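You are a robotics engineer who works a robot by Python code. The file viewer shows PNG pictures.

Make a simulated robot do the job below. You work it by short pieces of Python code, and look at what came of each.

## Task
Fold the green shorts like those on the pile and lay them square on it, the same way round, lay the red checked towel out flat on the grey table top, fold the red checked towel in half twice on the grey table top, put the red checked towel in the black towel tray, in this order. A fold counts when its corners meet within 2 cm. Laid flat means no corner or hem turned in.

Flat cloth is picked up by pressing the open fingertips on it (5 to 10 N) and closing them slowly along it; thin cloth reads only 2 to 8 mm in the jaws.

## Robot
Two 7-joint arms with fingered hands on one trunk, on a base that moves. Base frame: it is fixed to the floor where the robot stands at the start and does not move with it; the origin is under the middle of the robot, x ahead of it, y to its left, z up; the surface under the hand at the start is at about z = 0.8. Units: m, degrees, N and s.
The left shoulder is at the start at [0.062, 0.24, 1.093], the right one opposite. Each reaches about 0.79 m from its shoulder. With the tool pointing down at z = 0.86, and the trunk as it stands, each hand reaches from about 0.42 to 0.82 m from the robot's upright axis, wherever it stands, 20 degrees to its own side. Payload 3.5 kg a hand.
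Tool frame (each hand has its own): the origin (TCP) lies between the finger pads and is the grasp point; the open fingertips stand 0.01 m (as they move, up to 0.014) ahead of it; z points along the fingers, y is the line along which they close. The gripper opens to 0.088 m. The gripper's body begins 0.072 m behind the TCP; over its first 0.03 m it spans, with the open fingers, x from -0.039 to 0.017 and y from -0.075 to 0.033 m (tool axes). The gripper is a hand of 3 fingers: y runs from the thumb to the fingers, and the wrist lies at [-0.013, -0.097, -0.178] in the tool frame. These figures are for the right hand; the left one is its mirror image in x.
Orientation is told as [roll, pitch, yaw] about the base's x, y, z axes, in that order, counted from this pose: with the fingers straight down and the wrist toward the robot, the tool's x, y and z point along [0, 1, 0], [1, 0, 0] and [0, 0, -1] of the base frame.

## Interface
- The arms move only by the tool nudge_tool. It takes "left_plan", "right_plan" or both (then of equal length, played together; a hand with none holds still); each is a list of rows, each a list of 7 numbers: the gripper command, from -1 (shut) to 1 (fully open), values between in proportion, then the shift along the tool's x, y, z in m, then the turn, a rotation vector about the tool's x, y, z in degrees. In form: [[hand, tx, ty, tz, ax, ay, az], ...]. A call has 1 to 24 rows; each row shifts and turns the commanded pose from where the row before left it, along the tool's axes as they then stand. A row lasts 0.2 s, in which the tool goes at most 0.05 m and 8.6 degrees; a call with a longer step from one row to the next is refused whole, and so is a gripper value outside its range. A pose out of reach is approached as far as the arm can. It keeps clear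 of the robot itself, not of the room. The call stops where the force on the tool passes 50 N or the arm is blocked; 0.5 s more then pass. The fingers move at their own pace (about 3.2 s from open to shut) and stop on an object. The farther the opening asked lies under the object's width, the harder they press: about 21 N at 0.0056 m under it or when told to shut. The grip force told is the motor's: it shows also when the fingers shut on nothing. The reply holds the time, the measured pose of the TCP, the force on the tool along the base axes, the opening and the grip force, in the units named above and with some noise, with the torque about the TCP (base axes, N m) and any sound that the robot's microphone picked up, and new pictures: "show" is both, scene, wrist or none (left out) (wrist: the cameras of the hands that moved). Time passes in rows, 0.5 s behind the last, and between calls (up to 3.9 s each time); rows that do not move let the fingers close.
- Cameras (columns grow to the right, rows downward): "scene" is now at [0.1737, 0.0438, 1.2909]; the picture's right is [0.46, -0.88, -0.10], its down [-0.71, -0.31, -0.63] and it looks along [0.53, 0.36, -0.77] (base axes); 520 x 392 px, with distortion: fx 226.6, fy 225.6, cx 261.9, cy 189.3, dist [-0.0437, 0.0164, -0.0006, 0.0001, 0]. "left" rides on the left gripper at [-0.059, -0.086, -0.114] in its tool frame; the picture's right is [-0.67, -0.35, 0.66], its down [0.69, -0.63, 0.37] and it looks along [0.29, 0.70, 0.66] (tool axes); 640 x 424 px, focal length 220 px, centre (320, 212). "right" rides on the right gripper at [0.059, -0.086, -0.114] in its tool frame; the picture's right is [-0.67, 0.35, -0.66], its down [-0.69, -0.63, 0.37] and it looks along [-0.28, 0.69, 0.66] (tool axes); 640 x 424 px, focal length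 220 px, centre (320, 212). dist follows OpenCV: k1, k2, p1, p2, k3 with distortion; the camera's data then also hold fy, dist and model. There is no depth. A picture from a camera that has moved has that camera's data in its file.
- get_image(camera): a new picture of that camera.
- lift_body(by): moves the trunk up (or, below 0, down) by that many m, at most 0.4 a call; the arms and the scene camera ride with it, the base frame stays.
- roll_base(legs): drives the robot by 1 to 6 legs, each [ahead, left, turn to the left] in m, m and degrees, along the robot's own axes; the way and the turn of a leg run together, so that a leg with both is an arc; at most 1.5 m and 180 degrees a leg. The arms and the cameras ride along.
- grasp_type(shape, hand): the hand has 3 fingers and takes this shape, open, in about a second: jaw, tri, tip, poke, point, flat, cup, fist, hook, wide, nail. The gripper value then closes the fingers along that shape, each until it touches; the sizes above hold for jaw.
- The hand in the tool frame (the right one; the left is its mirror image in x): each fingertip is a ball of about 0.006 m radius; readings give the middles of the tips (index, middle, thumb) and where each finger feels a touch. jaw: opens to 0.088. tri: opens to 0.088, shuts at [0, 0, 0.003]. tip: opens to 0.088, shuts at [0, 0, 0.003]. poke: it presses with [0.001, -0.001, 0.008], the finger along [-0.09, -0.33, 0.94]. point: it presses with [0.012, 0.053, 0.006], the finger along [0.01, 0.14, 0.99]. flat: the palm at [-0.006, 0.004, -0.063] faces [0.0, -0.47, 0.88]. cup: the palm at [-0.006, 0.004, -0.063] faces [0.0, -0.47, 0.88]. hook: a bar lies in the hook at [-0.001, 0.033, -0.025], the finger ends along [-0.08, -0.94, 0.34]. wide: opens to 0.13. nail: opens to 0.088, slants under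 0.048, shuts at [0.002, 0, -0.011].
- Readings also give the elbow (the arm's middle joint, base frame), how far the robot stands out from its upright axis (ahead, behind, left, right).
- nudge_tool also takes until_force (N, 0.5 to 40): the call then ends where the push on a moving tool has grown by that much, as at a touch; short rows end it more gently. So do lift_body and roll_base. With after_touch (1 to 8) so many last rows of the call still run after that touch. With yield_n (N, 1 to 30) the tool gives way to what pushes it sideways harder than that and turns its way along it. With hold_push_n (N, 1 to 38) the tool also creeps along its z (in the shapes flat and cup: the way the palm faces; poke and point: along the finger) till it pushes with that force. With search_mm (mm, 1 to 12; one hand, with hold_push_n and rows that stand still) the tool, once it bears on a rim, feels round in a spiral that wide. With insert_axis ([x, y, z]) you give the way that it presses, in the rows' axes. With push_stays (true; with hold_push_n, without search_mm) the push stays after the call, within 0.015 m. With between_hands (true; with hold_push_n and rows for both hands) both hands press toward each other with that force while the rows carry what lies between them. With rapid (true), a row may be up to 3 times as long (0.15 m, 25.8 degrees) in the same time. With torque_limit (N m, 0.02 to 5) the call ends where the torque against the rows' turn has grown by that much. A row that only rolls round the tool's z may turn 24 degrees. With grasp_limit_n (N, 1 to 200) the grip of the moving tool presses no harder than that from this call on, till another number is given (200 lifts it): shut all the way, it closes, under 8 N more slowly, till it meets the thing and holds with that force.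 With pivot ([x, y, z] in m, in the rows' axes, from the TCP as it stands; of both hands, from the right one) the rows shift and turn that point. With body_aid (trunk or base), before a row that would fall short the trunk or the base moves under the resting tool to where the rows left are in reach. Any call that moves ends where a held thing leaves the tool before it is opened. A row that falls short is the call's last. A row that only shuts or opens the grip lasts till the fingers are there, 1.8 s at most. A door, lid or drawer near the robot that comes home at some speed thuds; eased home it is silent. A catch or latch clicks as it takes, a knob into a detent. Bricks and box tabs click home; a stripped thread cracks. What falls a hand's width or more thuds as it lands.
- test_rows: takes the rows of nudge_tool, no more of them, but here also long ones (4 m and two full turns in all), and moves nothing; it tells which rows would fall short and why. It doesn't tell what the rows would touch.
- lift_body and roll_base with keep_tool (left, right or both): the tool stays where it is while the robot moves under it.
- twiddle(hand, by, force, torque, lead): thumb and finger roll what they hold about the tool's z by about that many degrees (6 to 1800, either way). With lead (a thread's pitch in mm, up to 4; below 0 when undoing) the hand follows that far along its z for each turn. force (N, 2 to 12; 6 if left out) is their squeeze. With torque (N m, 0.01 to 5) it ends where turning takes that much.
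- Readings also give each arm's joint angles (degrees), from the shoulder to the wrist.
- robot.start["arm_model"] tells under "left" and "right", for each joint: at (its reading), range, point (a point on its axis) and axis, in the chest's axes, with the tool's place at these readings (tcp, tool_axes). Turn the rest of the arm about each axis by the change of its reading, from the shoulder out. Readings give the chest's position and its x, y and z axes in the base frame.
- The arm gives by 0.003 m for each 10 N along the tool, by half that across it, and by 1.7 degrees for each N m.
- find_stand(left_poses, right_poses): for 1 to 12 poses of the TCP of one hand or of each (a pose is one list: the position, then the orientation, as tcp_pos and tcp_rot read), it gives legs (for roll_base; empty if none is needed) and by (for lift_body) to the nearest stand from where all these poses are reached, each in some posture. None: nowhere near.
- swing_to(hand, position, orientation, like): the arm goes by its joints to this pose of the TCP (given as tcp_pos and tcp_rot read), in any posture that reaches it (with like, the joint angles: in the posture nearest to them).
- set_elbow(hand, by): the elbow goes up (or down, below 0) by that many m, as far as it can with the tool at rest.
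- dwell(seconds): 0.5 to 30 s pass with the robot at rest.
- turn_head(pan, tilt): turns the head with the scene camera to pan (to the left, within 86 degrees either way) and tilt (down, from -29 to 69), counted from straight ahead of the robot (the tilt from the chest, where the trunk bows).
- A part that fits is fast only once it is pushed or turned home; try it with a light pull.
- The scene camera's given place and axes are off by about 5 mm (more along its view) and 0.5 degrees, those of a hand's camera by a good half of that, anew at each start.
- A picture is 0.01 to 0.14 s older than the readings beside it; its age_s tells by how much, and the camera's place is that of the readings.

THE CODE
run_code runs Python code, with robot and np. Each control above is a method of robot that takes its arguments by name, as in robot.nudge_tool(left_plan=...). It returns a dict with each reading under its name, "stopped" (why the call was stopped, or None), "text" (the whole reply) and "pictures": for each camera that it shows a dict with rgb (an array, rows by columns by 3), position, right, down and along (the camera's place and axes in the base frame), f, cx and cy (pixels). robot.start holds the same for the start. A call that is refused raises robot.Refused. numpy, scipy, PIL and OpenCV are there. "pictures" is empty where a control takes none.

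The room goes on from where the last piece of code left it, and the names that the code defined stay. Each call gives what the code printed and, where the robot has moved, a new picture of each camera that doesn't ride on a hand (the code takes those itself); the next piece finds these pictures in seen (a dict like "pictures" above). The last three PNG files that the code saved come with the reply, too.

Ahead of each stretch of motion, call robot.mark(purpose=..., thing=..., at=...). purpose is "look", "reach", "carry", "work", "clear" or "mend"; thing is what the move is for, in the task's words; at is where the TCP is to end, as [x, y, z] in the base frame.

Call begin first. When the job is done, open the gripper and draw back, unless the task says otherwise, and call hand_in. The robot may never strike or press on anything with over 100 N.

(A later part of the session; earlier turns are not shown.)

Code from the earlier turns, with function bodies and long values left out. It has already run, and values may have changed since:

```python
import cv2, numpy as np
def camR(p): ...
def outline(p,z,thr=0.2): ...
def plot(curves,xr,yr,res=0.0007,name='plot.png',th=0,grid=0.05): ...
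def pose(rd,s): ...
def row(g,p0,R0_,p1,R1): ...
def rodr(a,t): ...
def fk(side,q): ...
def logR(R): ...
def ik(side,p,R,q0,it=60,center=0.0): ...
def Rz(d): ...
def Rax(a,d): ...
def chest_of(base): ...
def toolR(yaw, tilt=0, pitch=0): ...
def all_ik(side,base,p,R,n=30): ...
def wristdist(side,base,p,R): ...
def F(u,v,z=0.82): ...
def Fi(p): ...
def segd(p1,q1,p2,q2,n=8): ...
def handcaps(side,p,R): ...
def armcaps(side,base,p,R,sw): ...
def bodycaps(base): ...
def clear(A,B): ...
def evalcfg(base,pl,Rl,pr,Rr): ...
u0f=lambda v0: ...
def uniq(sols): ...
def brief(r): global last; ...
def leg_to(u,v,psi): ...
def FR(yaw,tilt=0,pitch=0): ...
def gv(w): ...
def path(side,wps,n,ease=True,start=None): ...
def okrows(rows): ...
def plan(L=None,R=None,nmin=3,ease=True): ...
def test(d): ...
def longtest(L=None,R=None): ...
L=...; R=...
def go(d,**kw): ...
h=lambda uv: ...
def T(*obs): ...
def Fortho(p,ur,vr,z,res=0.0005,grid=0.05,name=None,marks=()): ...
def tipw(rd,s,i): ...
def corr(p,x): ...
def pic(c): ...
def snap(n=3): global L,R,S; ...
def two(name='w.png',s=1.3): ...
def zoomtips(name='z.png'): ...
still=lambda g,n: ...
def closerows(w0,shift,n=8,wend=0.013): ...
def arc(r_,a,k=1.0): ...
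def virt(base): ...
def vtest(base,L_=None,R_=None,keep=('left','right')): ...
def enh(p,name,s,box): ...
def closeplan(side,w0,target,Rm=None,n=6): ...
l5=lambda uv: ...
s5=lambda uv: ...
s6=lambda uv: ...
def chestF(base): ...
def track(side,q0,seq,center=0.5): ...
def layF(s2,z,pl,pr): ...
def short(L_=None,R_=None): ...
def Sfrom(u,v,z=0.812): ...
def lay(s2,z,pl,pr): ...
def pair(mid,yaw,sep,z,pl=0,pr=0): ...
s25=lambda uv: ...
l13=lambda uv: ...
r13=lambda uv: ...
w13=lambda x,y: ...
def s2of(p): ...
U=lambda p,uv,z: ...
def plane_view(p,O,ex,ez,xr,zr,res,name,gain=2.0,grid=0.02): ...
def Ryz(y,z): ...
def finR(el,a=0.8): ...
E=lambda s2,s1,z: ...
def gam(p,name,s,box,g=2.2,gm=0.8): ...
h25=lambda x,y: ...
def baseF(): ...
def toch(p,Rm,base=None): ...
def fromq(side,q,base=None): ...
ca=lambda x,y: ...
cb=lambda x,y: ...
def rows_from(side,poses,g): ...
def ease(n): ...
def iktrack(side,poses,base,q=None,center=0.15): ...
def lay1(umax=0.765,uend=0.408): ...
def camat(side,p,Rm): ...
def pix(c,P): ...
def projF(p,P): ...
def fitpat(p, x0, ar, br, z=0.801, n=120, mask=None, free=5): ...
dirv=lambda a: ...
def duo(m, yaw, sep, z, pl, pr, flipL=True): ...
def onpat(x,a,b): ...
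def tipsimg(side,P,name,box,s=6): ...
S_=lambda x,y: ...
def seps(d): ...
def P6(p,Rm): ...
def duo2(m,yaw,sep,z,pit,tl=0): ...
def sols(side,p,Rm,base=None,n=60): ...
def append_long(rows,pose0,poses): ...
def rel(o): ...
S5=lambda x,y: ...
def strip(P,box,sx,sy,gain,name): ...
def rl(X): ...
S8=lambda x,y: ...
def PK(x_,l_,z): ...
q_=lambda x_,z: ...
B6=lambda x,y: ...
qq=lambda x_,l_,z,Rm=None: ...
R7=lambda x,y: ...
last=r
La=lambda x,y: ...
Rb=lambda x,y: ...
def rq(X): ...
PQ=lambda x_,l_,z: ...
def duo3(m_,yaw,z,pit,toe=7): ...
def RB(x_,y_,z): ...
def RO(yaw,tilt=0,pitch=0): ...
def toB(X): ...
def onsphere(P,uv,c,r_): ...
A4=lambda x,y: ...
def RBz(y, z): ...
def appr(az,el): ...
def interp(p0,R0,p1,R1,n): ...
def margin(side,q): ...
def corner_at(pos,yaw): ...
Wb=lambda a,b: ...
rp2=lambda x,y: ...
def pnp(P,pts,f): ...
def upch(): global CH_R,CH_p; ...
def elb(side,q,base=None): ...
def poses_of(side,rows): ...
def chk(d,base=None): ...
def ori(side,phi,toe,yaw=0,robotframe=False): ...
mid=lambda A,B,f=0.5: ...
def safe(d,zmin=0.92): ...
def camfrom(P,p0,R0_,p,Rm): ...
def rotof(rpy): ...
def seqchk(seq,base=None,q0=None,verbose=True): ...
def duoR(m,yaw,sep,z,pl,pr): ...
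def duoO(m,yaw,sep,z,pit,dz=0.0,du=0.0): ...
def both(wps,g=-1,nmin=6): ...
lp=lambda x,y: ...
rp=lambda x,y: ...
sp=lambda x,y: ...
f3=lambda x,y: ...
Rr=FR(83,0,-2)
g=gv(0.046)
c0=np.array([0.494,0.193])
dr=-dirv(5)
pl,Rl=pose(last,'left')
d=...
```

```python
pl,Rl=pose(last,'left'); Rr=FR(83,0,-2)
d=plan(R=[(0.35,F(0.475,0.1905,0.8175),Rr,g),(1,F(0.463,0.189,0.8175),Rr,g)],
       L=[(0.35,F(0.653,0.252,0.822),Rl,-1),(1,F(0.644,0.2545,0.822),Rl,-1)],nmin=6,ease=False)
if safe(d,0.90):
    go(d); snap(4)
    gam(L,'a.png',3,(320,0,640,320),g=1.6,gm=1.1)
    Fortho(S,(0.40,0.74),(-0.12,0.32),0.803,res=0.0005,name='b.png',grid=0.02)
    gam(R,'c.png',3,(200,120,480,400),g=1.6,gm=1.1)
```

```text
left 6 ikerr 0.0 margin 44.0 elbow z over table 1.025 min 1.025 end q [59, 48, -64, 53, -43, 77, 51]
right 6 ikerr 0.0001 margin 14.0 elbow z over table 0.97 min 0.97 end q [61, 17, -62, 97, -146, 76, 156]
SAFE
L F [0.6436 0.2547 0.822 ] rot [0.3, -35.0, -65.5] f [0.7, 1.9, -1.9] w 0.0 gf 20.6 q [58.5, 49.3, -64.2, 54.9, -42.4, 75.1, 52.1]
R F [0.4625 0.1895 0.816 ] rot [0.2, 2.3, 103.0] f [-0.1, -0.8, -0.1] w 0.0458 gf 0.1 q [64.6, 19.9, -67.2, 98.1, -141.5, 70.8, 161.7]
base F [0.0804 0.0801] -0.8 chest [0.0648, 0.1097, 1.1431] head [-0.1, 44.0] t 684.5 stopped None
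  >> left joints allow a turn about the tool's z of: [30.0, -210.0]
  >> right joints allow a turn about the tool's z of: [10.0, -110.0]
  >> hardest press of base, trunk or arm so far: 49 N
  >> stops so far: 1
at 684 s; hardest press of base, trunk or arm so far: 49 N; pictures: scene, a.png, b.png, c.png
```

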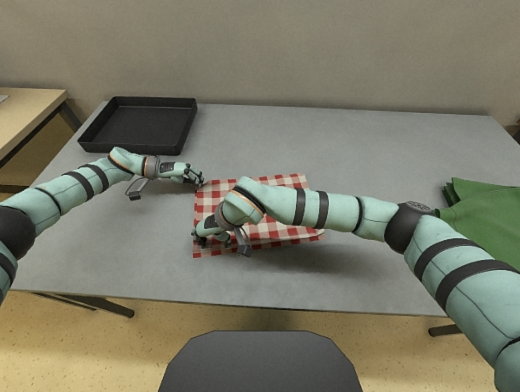

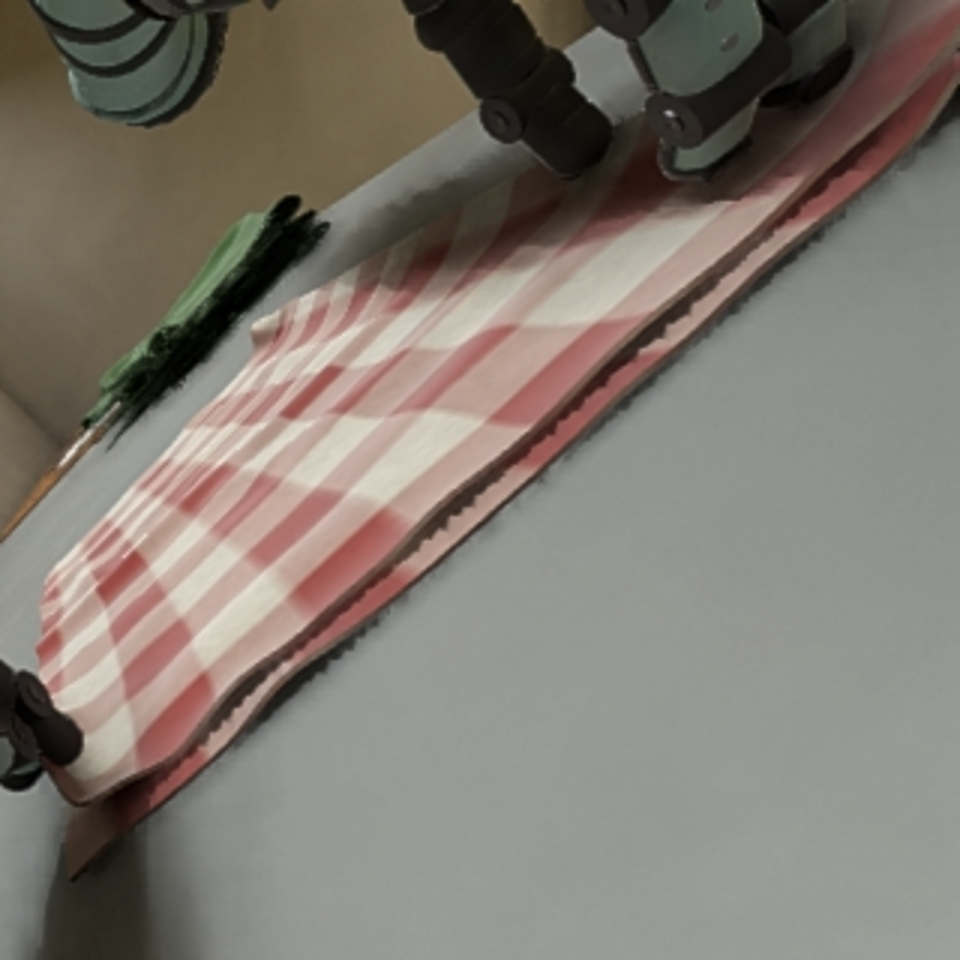

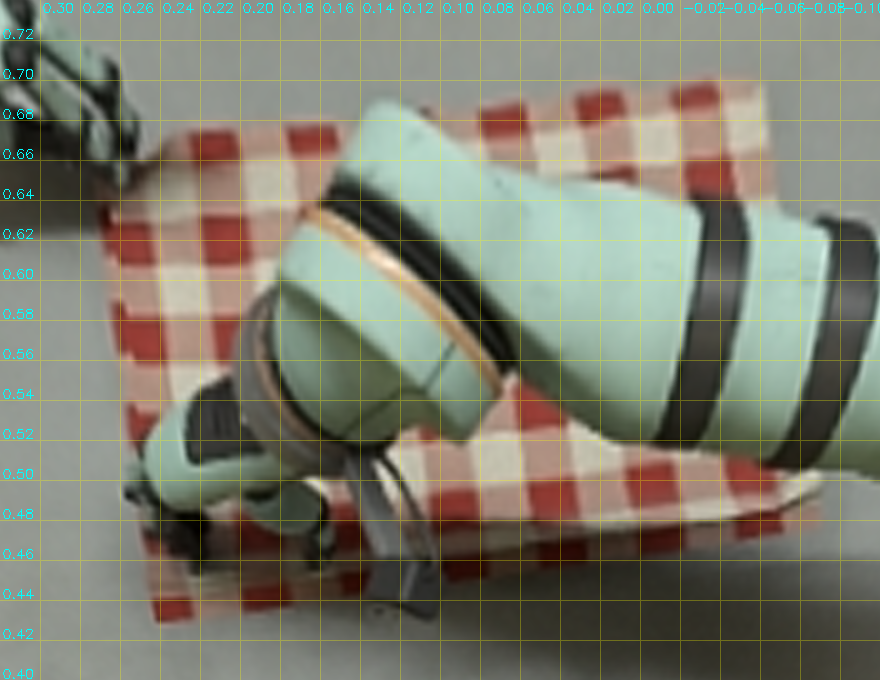

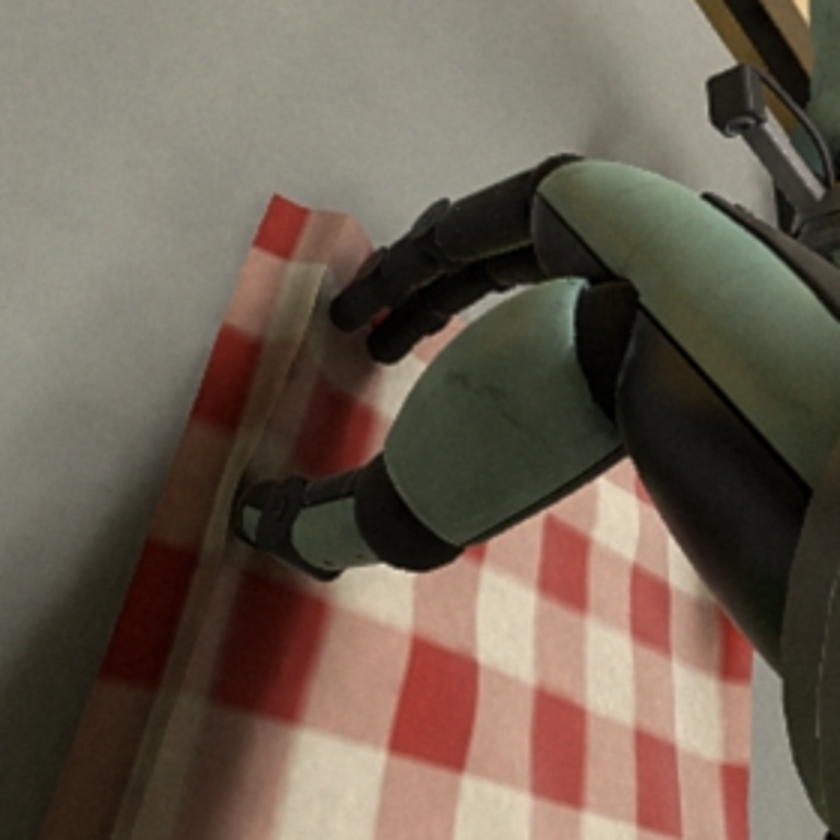

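```python
print('bottom corner',U(L,f3(72,880),0.80))
for q in [(120,835),(207,755),(310,660),(420,575),(535,472),(672,347)]: print('bot',U(L,f3(*q),0.80))
for q in [(137,772),(213,697),(315,617),(415,527),(538,425),(650,315)]: print('top',[U(L,f3(*q),z)[:2] for z in (0.803,0.806,0.81)])
gam(L,'a.png',5,(320,140,540,310),g=1.6,gm=1.1)
gam(S,'b.png',10,(180,165,260,265),g=1.6)
```

```text
bottom corner [0.6531 0.2721 0.8   ]
bot [0.6389 0.2693 0.8   ]
bot [0.6146 0.2649 0.8   ]
bot [0.588 0.26  0.8  ]
bot [0.5643 0.2602 0.8   ]
bot [0.5403 0.2564 0.8   ]
bot [0.514  0.2517 0.8   ]
top [array([0.6306, 0.2577]), array([0.628 , 0.2639]), array([0.6245, 0.272 ])]
top [array([0.6081, 0.2524]), array([0.6066, 0.2588]), array([0.6046, 0.2673])]
top [array([0.5821, 0.2532]), array([0.5818, 0.2595]), array([0.5815, 0.268 ])]
top [array([0.5582, 0.25  ]), array([0.5591, 0.2565]), array([0.5603, 0.2652])]
top [array([0.5333, 0.2492]), array([0.5355, 0.2558]), array([0.5383, 0.2645])]
top [array([0.5096, 0.2433]), array([0.5128, 0.2502]), array([0.5172, 0.2593])]
at 684 s; hardest press of base, trunk or arm so far: 49 N; pictures: a.png, b.png
```

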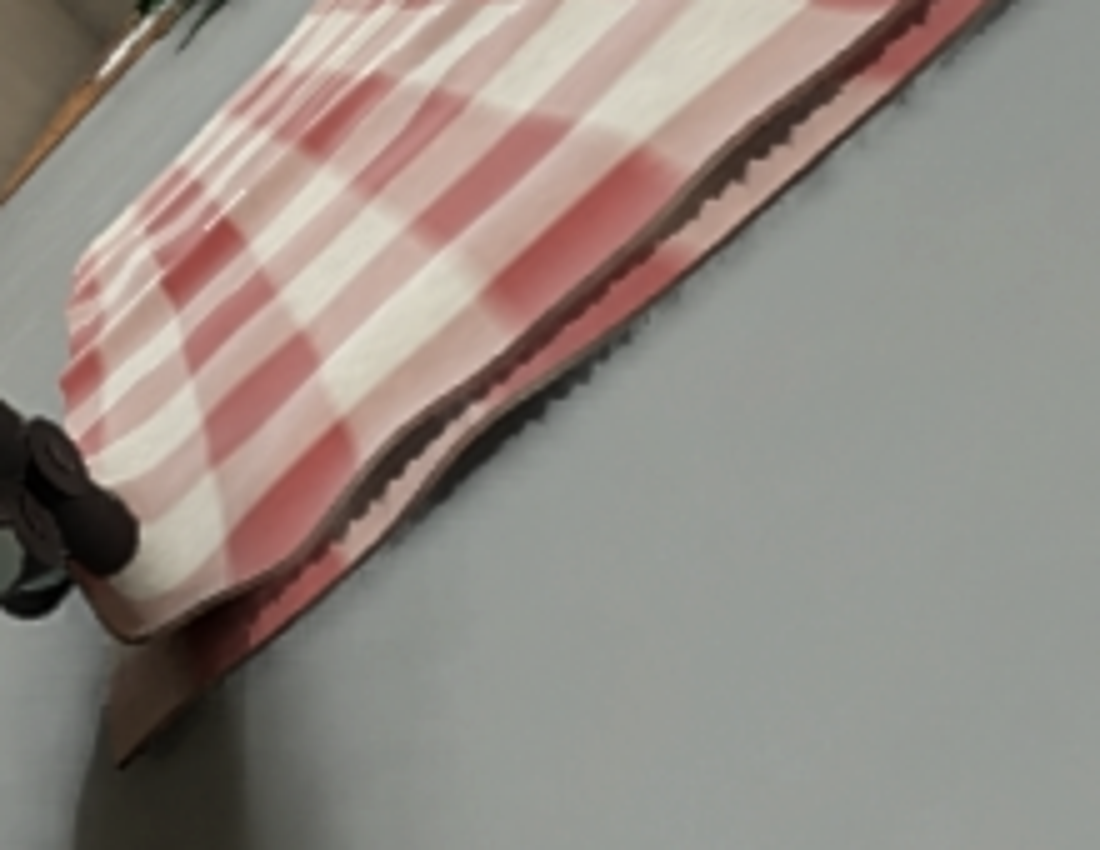

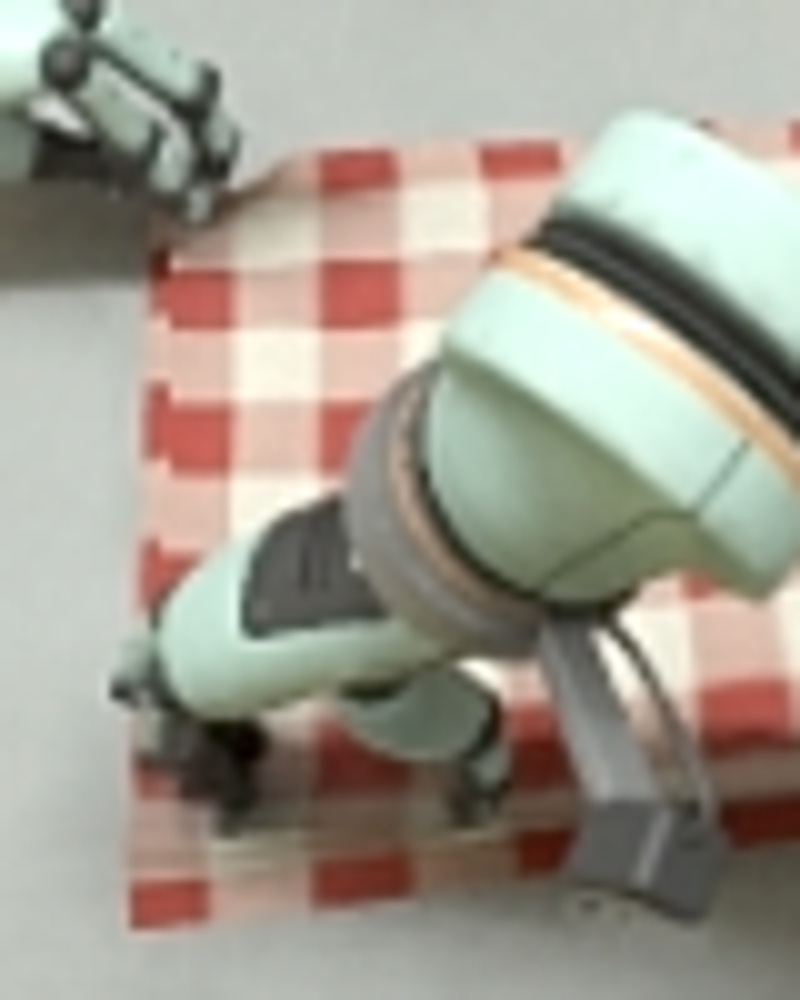

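```python
pl,Rl=pose(last,'left'); Rr=FR(77,0,-7); g=gv(0.046)
offr=Rr@np.array([-0.002,0.029,0.003])
p1=F(0.494,0.228,0.812)-offr
d=plan(R=[(0.3,F(0.467,0.191,0.829),FR(81,0,-3),g),(0.7,p1+[0,0,0.012],Rr,g),(1,p1,Rr,g)],
       L=[(1,F(0.6405,0.2565,0.8165),FR(-85,0,32),-1)],nmin=6)
if safe(d,0.90):
    go(d)
    r=robot.nudge_tool(left_plan=still(-1,6),hold_push_n=8,push_stays=True); brief(r)
    snap(3)
    gam(L,'a.png',3,(320,0,640,320),g=1.6,gm=1.1)
    Fortho(S,(0.40,0.74),(-0.12,0.32),0.803,res=0.0005,name='b.png',grid=0.02)
```

```text
left 6 ikerr 0.0 margin 51.0 elbow z over table 1.029 min 1.029 end q [59, 50, -65, 55, -44, 74, 54]
right 6 ikerr 0.0001 margin 10.0 elbow z over table 0.984 min 0.984 end q [66, 13, -63, 89, -148, 80, 161]
SAFE
L F [0.6403 0.2563 0.8165] rot [-0.2, -32.1, -64.7] f [0.1, 2.1, -0.4] w 0.0 gf 21.2 q [58.7, 50.7, -65.4, 57.8, -43.3, 71.5, 55.7]
R F [0.4858 0.2006 0.8187] rot [0.0, 7.0, 97.0] f [-1.2, -1.0, -1.3] w 0.0458 gf 0.0 q [68.9, 15.8, -67.4, 91.0, -143.5, 75.4, 165.3]
base F [0.0804 0.0801] -0.8 chest [0.0648, 0.11, 1.1431] head [-0.1, 44.0] t 686.2 stopped None
  >> left joints allow a turn about the tool's z of: [40.0, -210.0]
  >> right joints allow a turn about the tool's z of: [10.0, -80.0]
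  >> hardest press of base, trunk or arm so far: 49 N
  >> stops so far: 1
L F [0.6407 0.2525 0.8104] rot [-0.2, -32.1, -64.7] f [-1.6, 3.5, 0.8] w 0.0 gf 21.0 q [58.6, 49.5, -65.5, 56.5, -43.4, 71.6, 55.1]
R F [0.4857 0.2004 0.8188] rot [0.0, 7.0, 97.0] f [-1.3, -1.0, -1.3] w 0.0458 gf 0.1 q [68.9, 15.8, -67.4, 91.1, -143.5, 75.4, 165.3]
base F [0.0804 0.0801] -0.8 chest [0.0647, 0.1098, 1.1431] head [-0.1, 44.0] t 687.5 stopped None
  >> left_mean force: [-0.76, 2.74, 0.51]
  >> left_still pressing with: 8
  >> right_mean force: [-1.23, -0.93, -1.28]
  >> left joints allow a turn about the tool's z of: [30.0, -210.0]
  >> hardest press of base, trunk or arm so far: 49 N
  >> stops so far: 1
at 688 s; hardest press of base, trunk or arm so far: 49 N; pictures: scene, a.png, b.png
```

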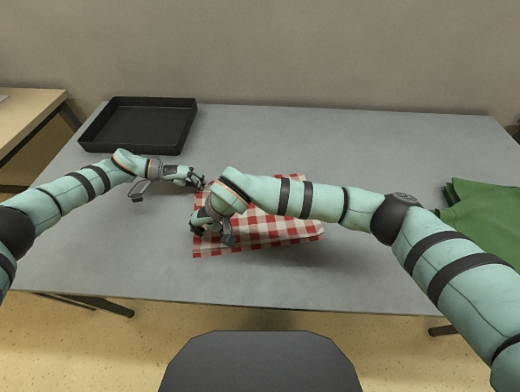

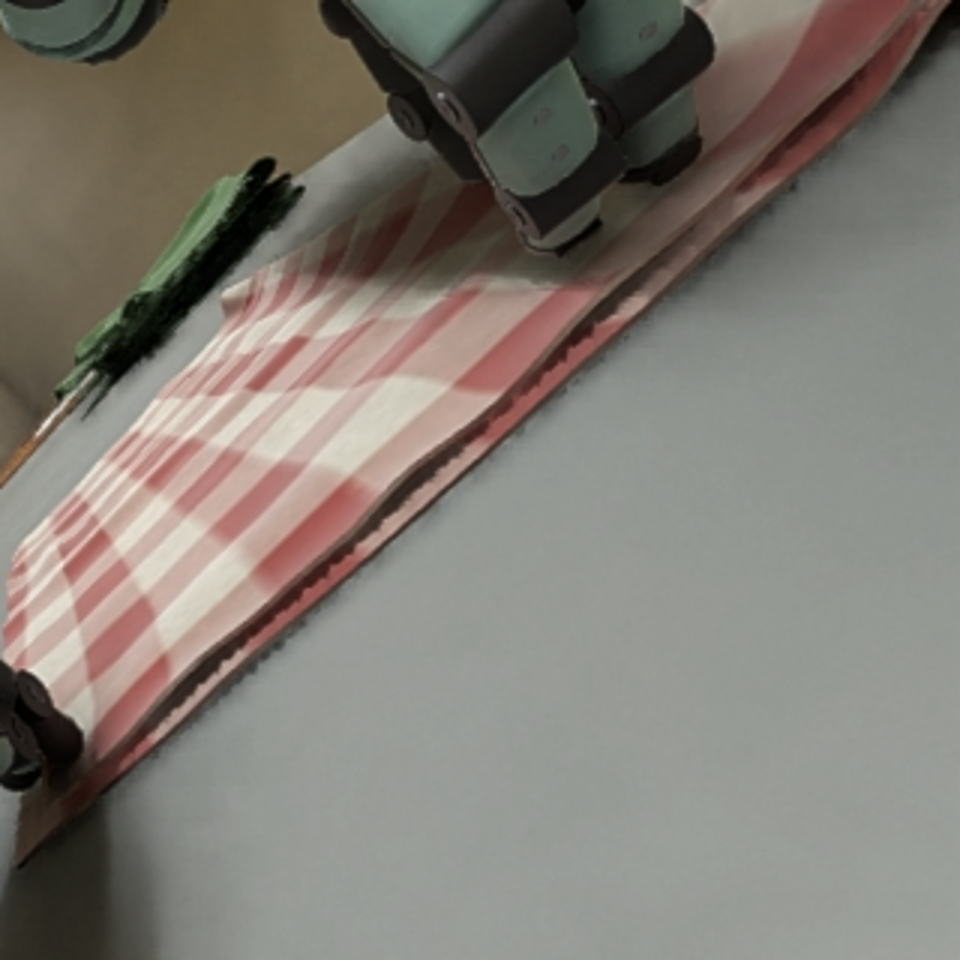

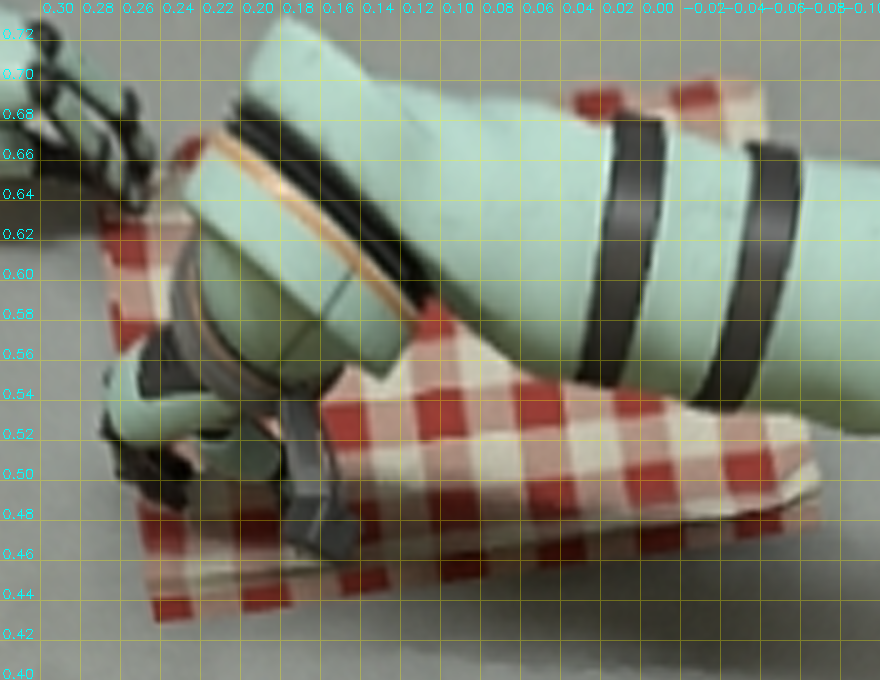

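```python
snap(5)
gam(L,'a.png',9,(290,205,400,300),g=2.0,gm=0.9)
gam(S,'b.png',16,(182,166,226,206),g=1.7)
gam(R,'c.png',6,(380,200,520,400),g=1.7,gm=1)
print(last['left_fingertips'], [ (k,last[k]) for k in last if 'touch' in k])
p,Rl=pose(last,'left')
for t in last['left_fingertips']: print(Fi(p+Rl@np.array(t)).round(4))
```

```text
[[-0.0056, -0.0007, 0.0018], [0.0069, 0.0017, 0.0031], [0.0011, 0.0037, 0.0011]] []
[0.6352 0.2516 0.8085]
[0.6479 0.2501 0.8087]
[0.6421 0.2489 0.8114]
at 688 s; hardest press of base, trunk or arm so far: 49 N; pictures: a.png, b.png, c.png
```

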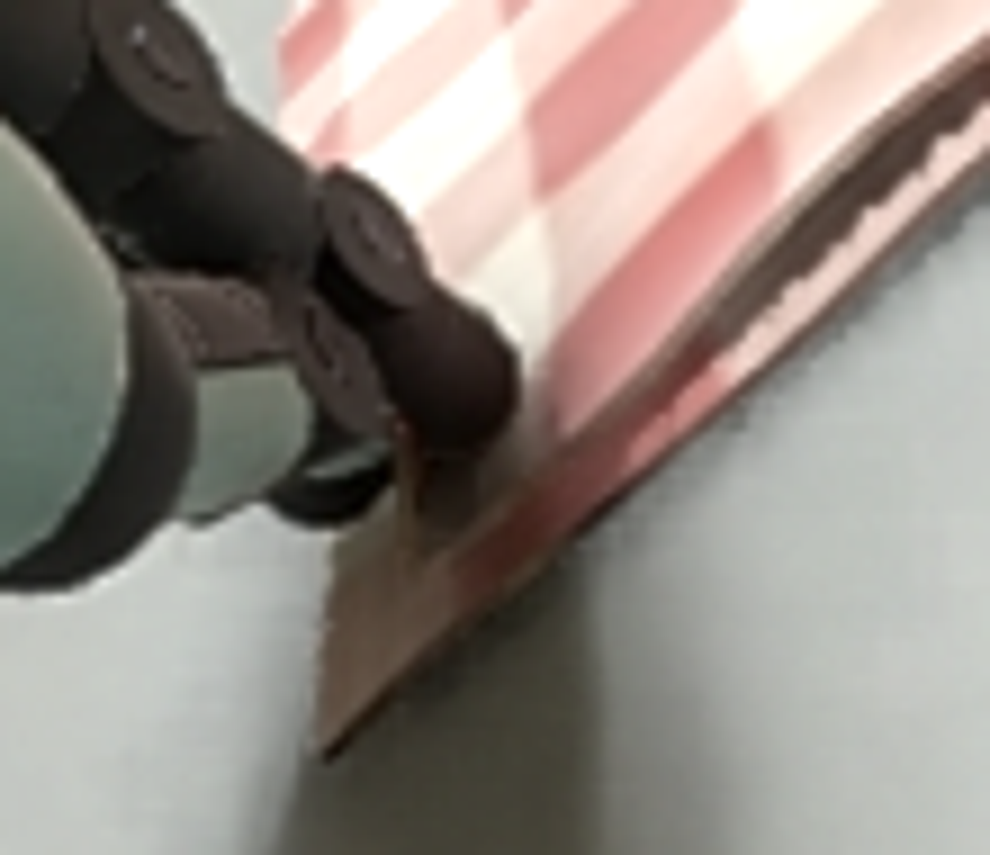

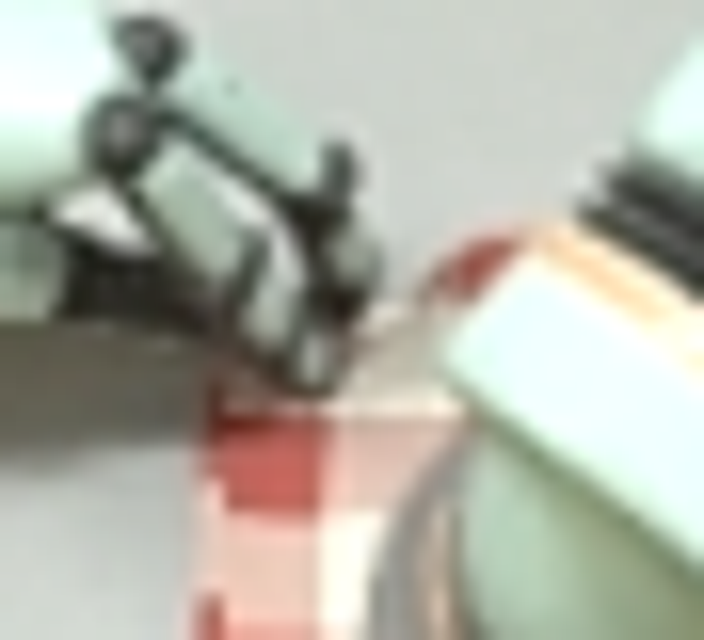

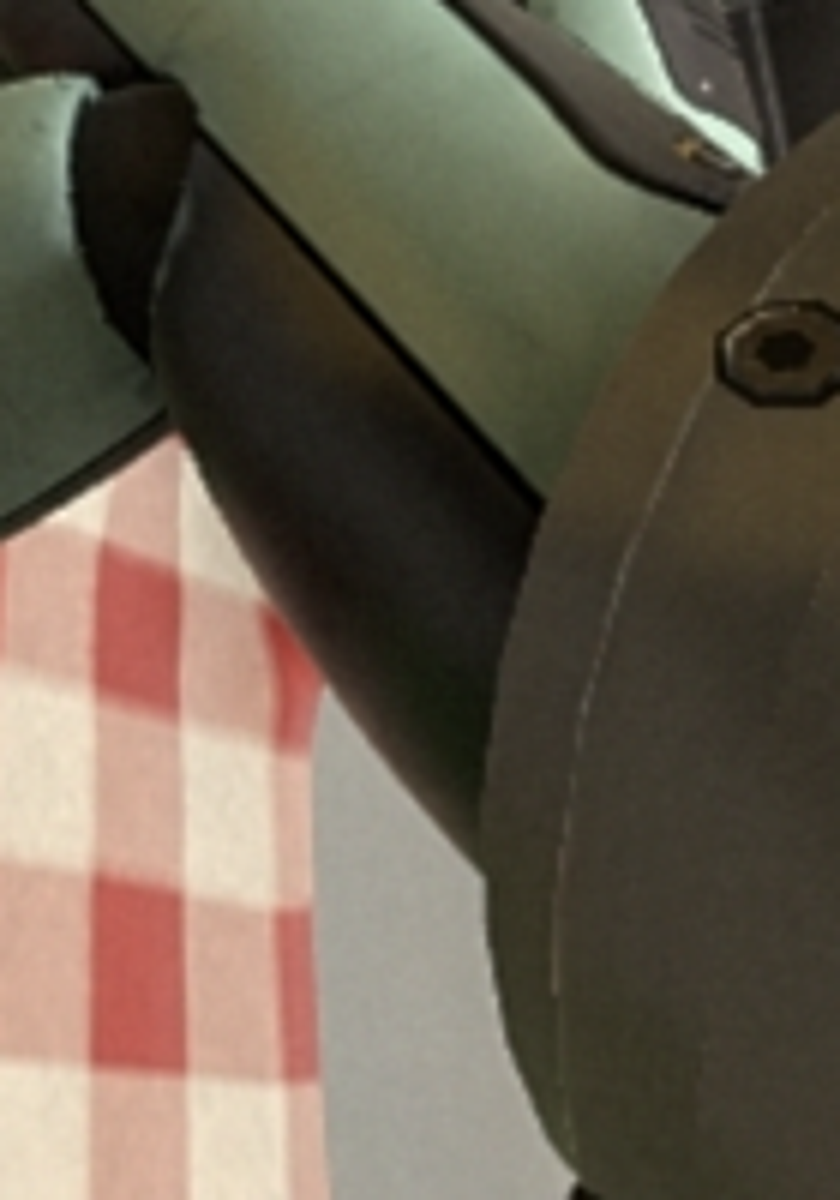

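```python
print(U(L,(290+412/9-.44,205+560/9-.44),0.802))
pl,Rl=pose(last,'left')
d=plan(L=[(1,F(0.644,0.2495,0.8245),Rl,gv(0.03))],nmin=3)
d['left_plan']+=still(gv(0.03),4)
go(d); print(last['left_fingertips']); snap(4)
tipsimg('left',L,'a.png',(280,195,420,310),7)
gam(S,'b.png',16,(182,166,226,206),g=1.7)
p,Rl=pose(last,'left')
for t in last['left_fingertips']: print(Fi(p+Rl@np.array(t)).round(4))
```

```text
[0.645  0.2606 0.802 ]
L F [0.6445 0.2486 0.8236] rot [-0.2, -32.1, -64.8] f [0.2, 4.1, -0.3] w 0.0294 gf 0.0 q [59.7, 50.3, -65.4, 58.2, -43.4, 70.7, 57.2]
R F [0.4858 0.2004 0.8187] rot [0.0, 7.0, 97.0] f [-1.2, -0.9, -1.3] w 0.0458 gf 0.0 q [68.9, 15.8, -67.4, 91.1, -143.5, 75.4, 165.3]
base F [0.0804 0.0801] -0.8 chest [0.0649, 0.1099, 1.1431] head [-0.1, 44.0] t 689.6 stopped None
  >> left_mean force: [0.18, 2.82, -0.92]
  >> right_mean force: [-1.25, -0.94, -1.28]
  >> left joints allow a turn about the tool's z of: [40.0, -140.0]
  >> hardest press of base, trunk or arm so far: 49 N
  >> stops so far: 1
[[-0.0046, 0.0207, 0.0045], [0.0083, 0.0206, 0.0034], [0.0, -0.0221, 0.0024]]
[0.6417 0.2283 0.8308]
[0.6545 0.2301 0.8316]
[0.6429 0.2659 0.8098]
at 690 s; hardest press of base, trunk or arm so far: 49 N; pictures: scene, a.png, b.png
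```

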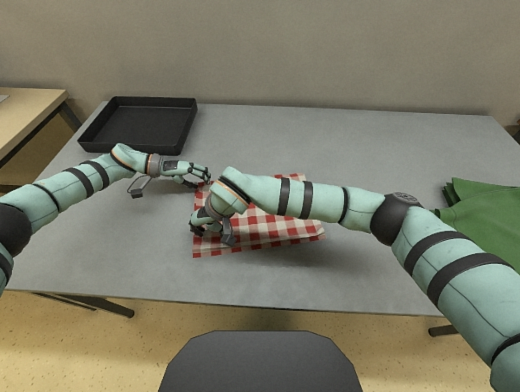

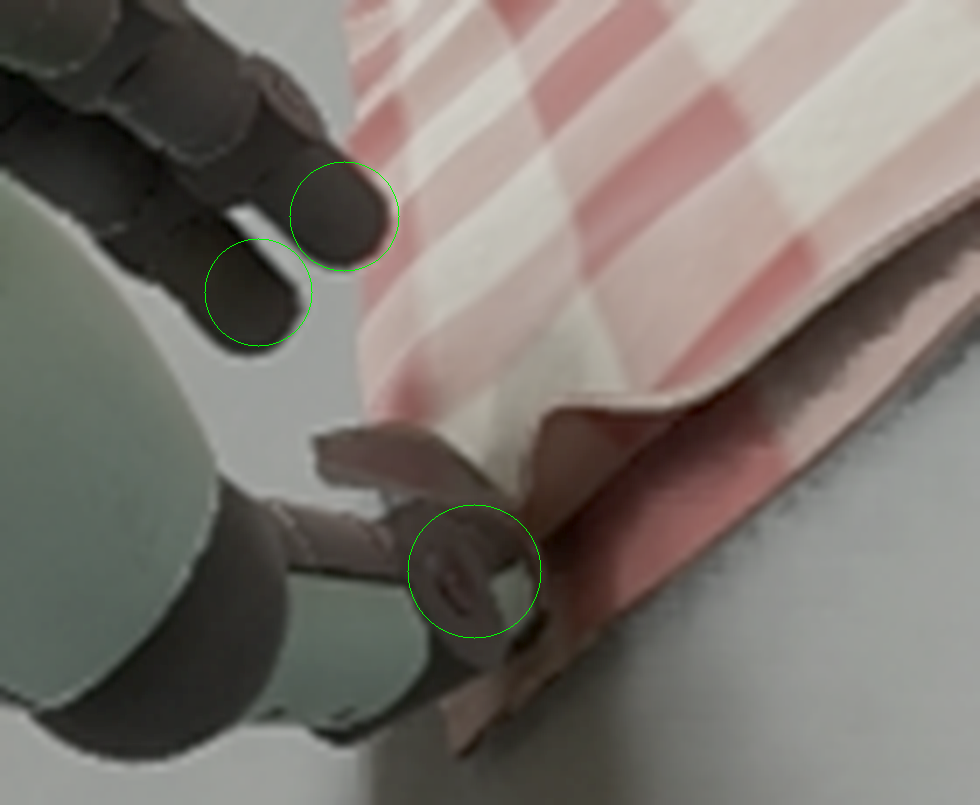

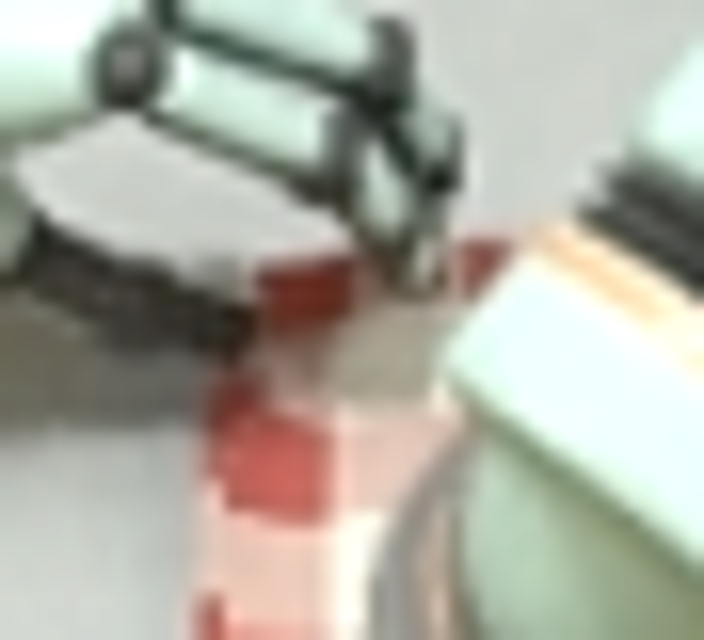

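```python
print(U(L,(280+530/7,195+530/7),0.802))
pl,Rl=pose(last,'left')
rows=[row(gv(0.03),pl,Rl,F(0.6445,0.2495,0.8205),Rl)]+still(gv(0.03),7)
r=robot.nudge_tool(left_plan=rows,hold_push_n=8,push_stays=True); brief(r); snap(3)
tipsimg('left',L,'a.png',(280,195,420,310),7)
p,Rl=pose(last,'left')
for t in last['left_fingertips']: print(Fi(p+Rl@np.array(t)).round(4))
print([l for l in last['text'].split('\n') if 'fingertips' in l])
```

```text
[0.6429 0.2535 0.802 ]
L F [0.6441 0.2478 0.8213] rot [-0.2, -32.1, -64.8] f [0.0, 4.7, 7.7] w 0.0284 gf 0.0 q [59.7, 49.8, -65.5, 57.4, -43.5, 71.1, 56.8]
R F [0.4853 0.2003 0.8188] rot [-0.1, 7.0, 97.0] f [-1.3, -1.0, -1.2] w 0.0458 gf 0.0 q [68.9, 15.8, -67.4, 90.9, -143.4, 75.4, 165.2]
base F [0.0804 0.0801] -0.8 chest [0.0639, 0.1093, 1.1432] head [-0.1, 44.0] t 691.7 stopped None
  >> left_mean force: [0.06, 5.4, 5.72]
  >> left_still pressing with: 8
  >> right_mean force: [-1.27, -0.93, -1.26]
  >> left joints allow a turn about the tool's z of: [40.0, -210.0]
  >> hardest press of base, trunk or arm so far: 49 N
  >> stops so far: 1
[0.6413 0.2275 0.8285]
[0.6541 0.2293 0.8293]
[0.6428 0.2644 0.8079]
['left_fingertips: [[-0.0046, 0.0207, 0.0045], [0.0083, 0.0206, 0.0034], [0.0003, -0.0213, 0.0025]]', 'right_fingertips: [[0.005, 0.0279, 0.0043], [-0.009, 0.0293, 0.0028], [-0.0007, -0.0296, 0.0022]]']
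at 692 s; hardest press of base, trunk or arm so far: 49 N; pictures: scene, a.png
```

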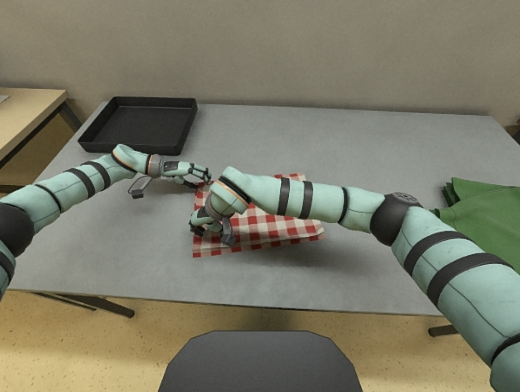

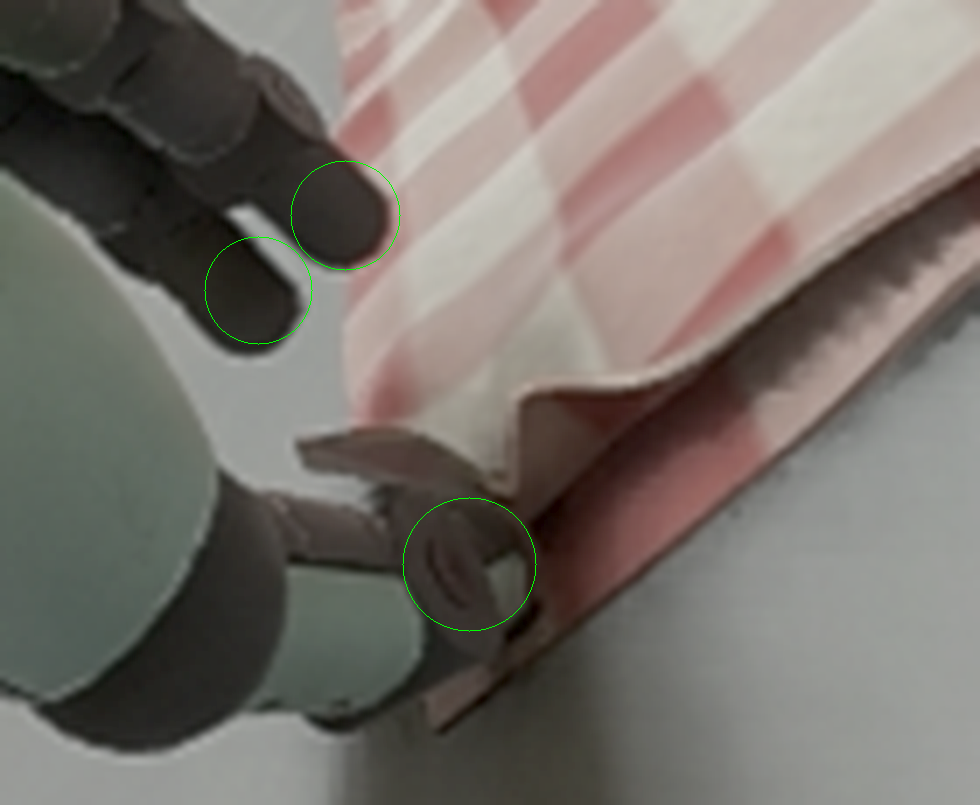

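```python
pr,Rr=pose(last,'right')
dv=Rr.T@(F(-0.015,-0.0005,0)-F(0,0,0))
rows=[[g,*(Rr.T@np.array([0,0,-0.003])),0,0,0]]+still(g,3)+[[g,*(dv/5),0,0,0]]*5
rows=[[float(x) for x in r_] for r_ in rows]
r=robot.nudge_tool(right_plan=rows,hold_push_n=3.5); brief(r); snap(4)
gam(L,'a.png',3,(290,0,640,320),g=1.6,gm=1.1)
Fortho(S,(0.40,0.74),(-0.12,0.32),0.803,res=0.0005,name='b.png',grid=0.02)
gam(R,'c.png',3,(200,120,480,400),g=1.6,gm=1.1)
```

```text
L F [0.6441 0.2482 0.8219] rot [-0.2, -32.0, -64.8] f [-0.2, 4.9, 7.7] w 0.0292 gf 0.1 q [59.7, 49.9, -65.5, 57.5, -43.5, 71.1, 56.8]
R F [0.4716 0.1999 0.8145] rot [-0.1, 6.7, 96.7] f [2.4, 0.6, 0.8] w 0.0462 gf 0.0 q [67.5, 16.0, -68.2, 93.7, -146.0, 75.7, 167.7]
base F [0.0804 0.0801] -0.8 chest [0.0639, 0.1091, 1.1432] head [-0.1, 44.0] t 694.0 stopped None
  >> left_still pressing with: 8
  >> right joints allow a turn about the tool's z of: [10.0, -90.0]
  >> hardest press of base, trunk or arm so far: 49 N
  >> stops so far: 1
at 694 s; hardest press of base, trunk or arm so far: 49 N; pictures: scene, a.png, b.png, c.png
```

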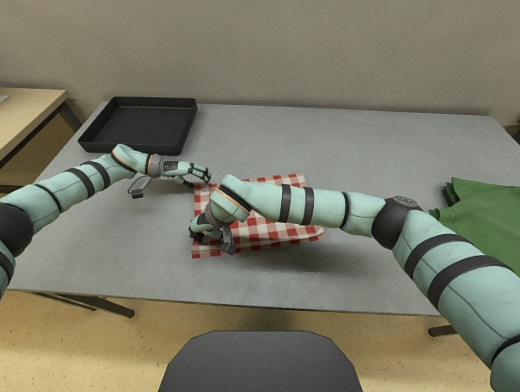

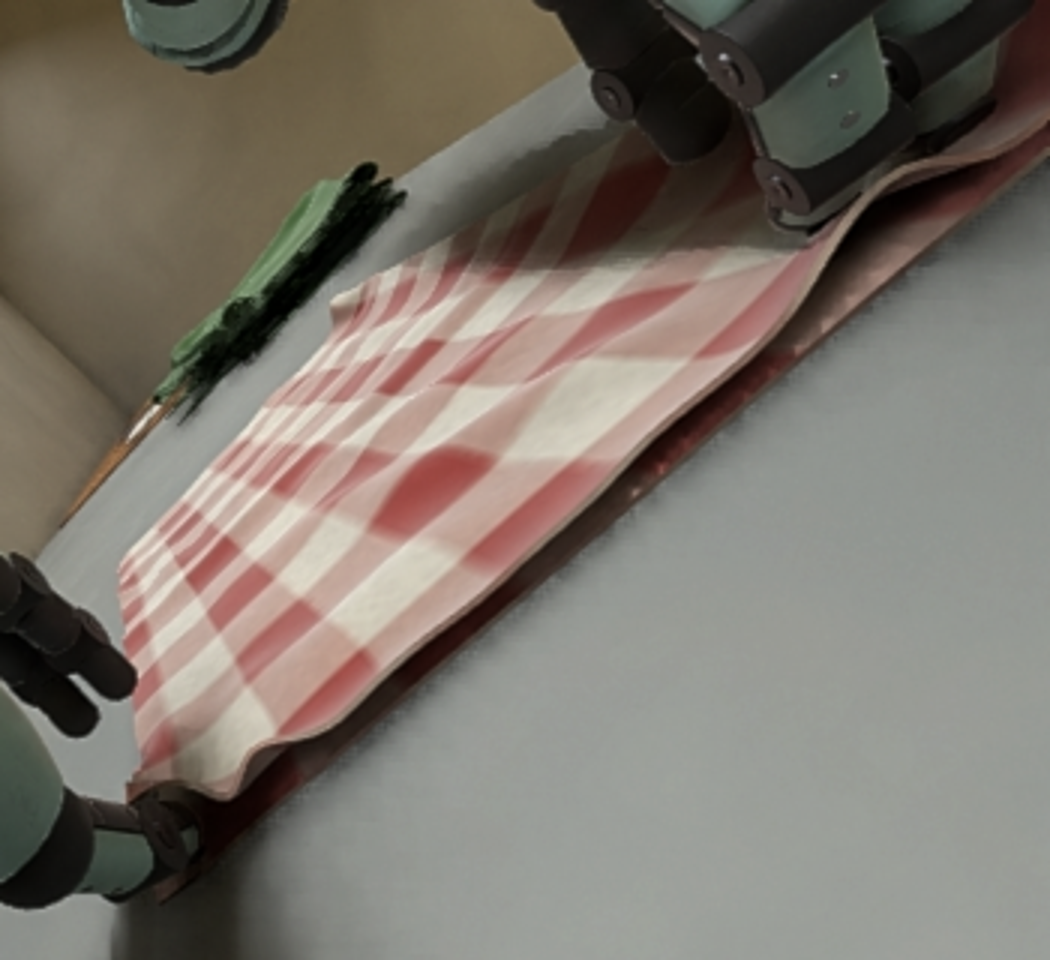

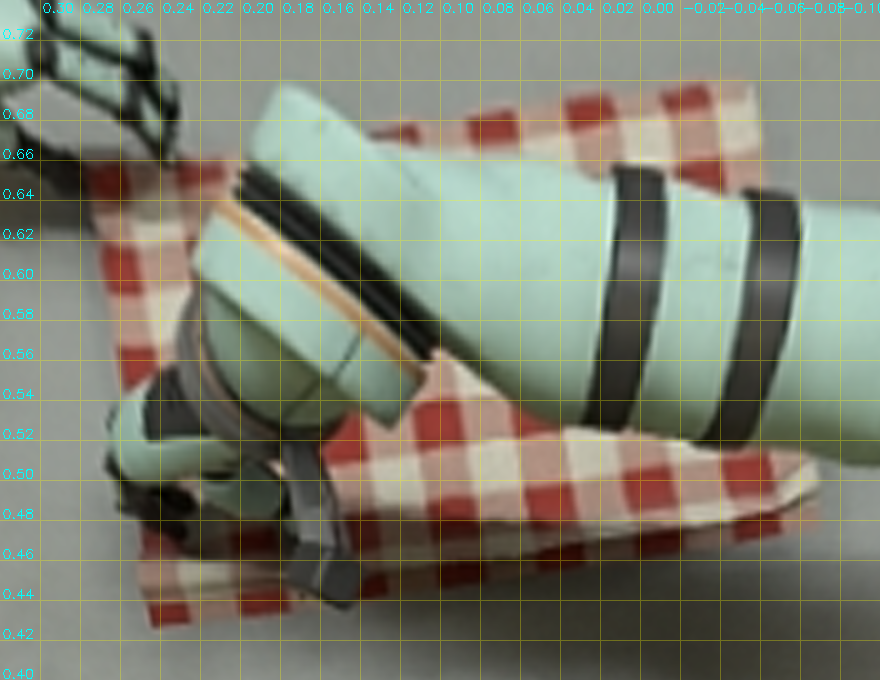

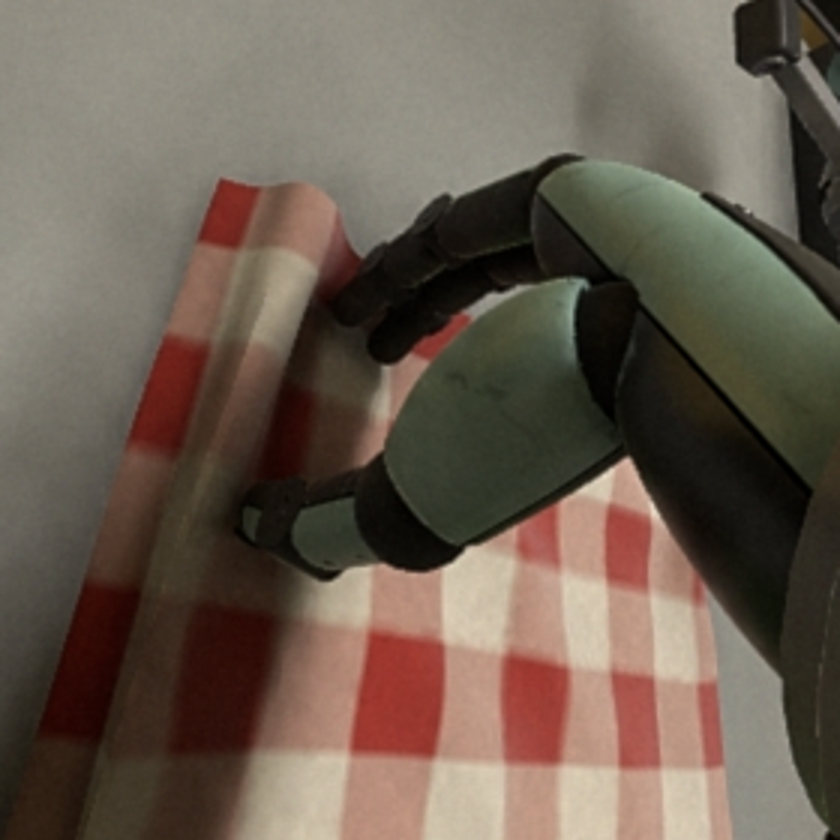

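```python
pr,Rr=pose(last,'right'); pl,Rl=pose(last,'left'); g=gv(0.038)
d=plan(R=[(0.3,pr+[0,0,0.028],Rr,g),(0.6,F(0.485,0.16,0.868),FR(86,0,-2),g),(1,F(0.495,0.075,0.885),FR(97,0,2),g)],
       L=[(0.3,pl,Rl,gv(0.03)),(0.55,F(0.6445,0.264,0.828),Rl,gv(0.03)),(1,F(0.648,0.262,0.872),FR(-84,0,24),g)],nmin=10)
if safe(d,0.90):
    robot.mark(purpose='clear',thing='red checked towel',at=F(0.648,0.262,0.872).tolist())
    go(d); snap(5)
    gam(L,'a.png',2.2,(200,0,640,424),g=1.6,gm=1.1)
    Fortho(S,(0.40,0.74),(-0.12,0.32),0.803,res=0.0005,name='b.png',grid=0.02)
    gam(R,'c.png',1.5,(0,0,640,424),g=1.6,gm=1.1)
```

```text
left 10 ikerr 0.0 margin 53.0 elbow z over table 1.033 min 1.033 end q [66, 58, -68, 67, -49, 67, 71]
right 10 ikerr 0.0001 margin 6.0 elbow z over table 0.993 min 0.993 end q [62, 38, -53, 105, -117, 78, 128]
SAFE
L F [0.6446 0.2478 0.8236] rot [-0.2, -32.0, -64.8] f [0.8, 3.7, 2.4] w 0.0292 gf 0.0 q [59.8, 50.2, -65.5, 58.0, -43.4, 70.8, 57.2]
R F [0.4703 0.1991 0.8345] rot [0.0, 7.0, 97.0] f [0.1, -2.7, -2.7] w 0.0352 gf 0.0 q [69.6, 16.8, -67.2, 95.9, -145.1, 78.4, 168.1]
base F [0.0804 0.0801] -0.8 chest [0.0645, 0.1095, 1.1431] head [-0.1, 44.0] t 695.7 stopped stopped in row 3 (right hand): the held thing left the tool; the commanded pose is now the measured one
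  >> left joints allow a turn about the tool's z of: [40.0, -210.0]
  >> right joints allow a turn about the tool's z of: [10.0, -90.0]
  >> hardest press of base, trunk or arm so far: 49 N
  >> stops so far: 1
  >> stopped in row 3 (right hand): the held thing left the tool; the commanded pose is now the measured one
at 696 s; hardest press of base, trunk or arm so far: 49 N; pictures: scene, a.png, b.png, c.png
```

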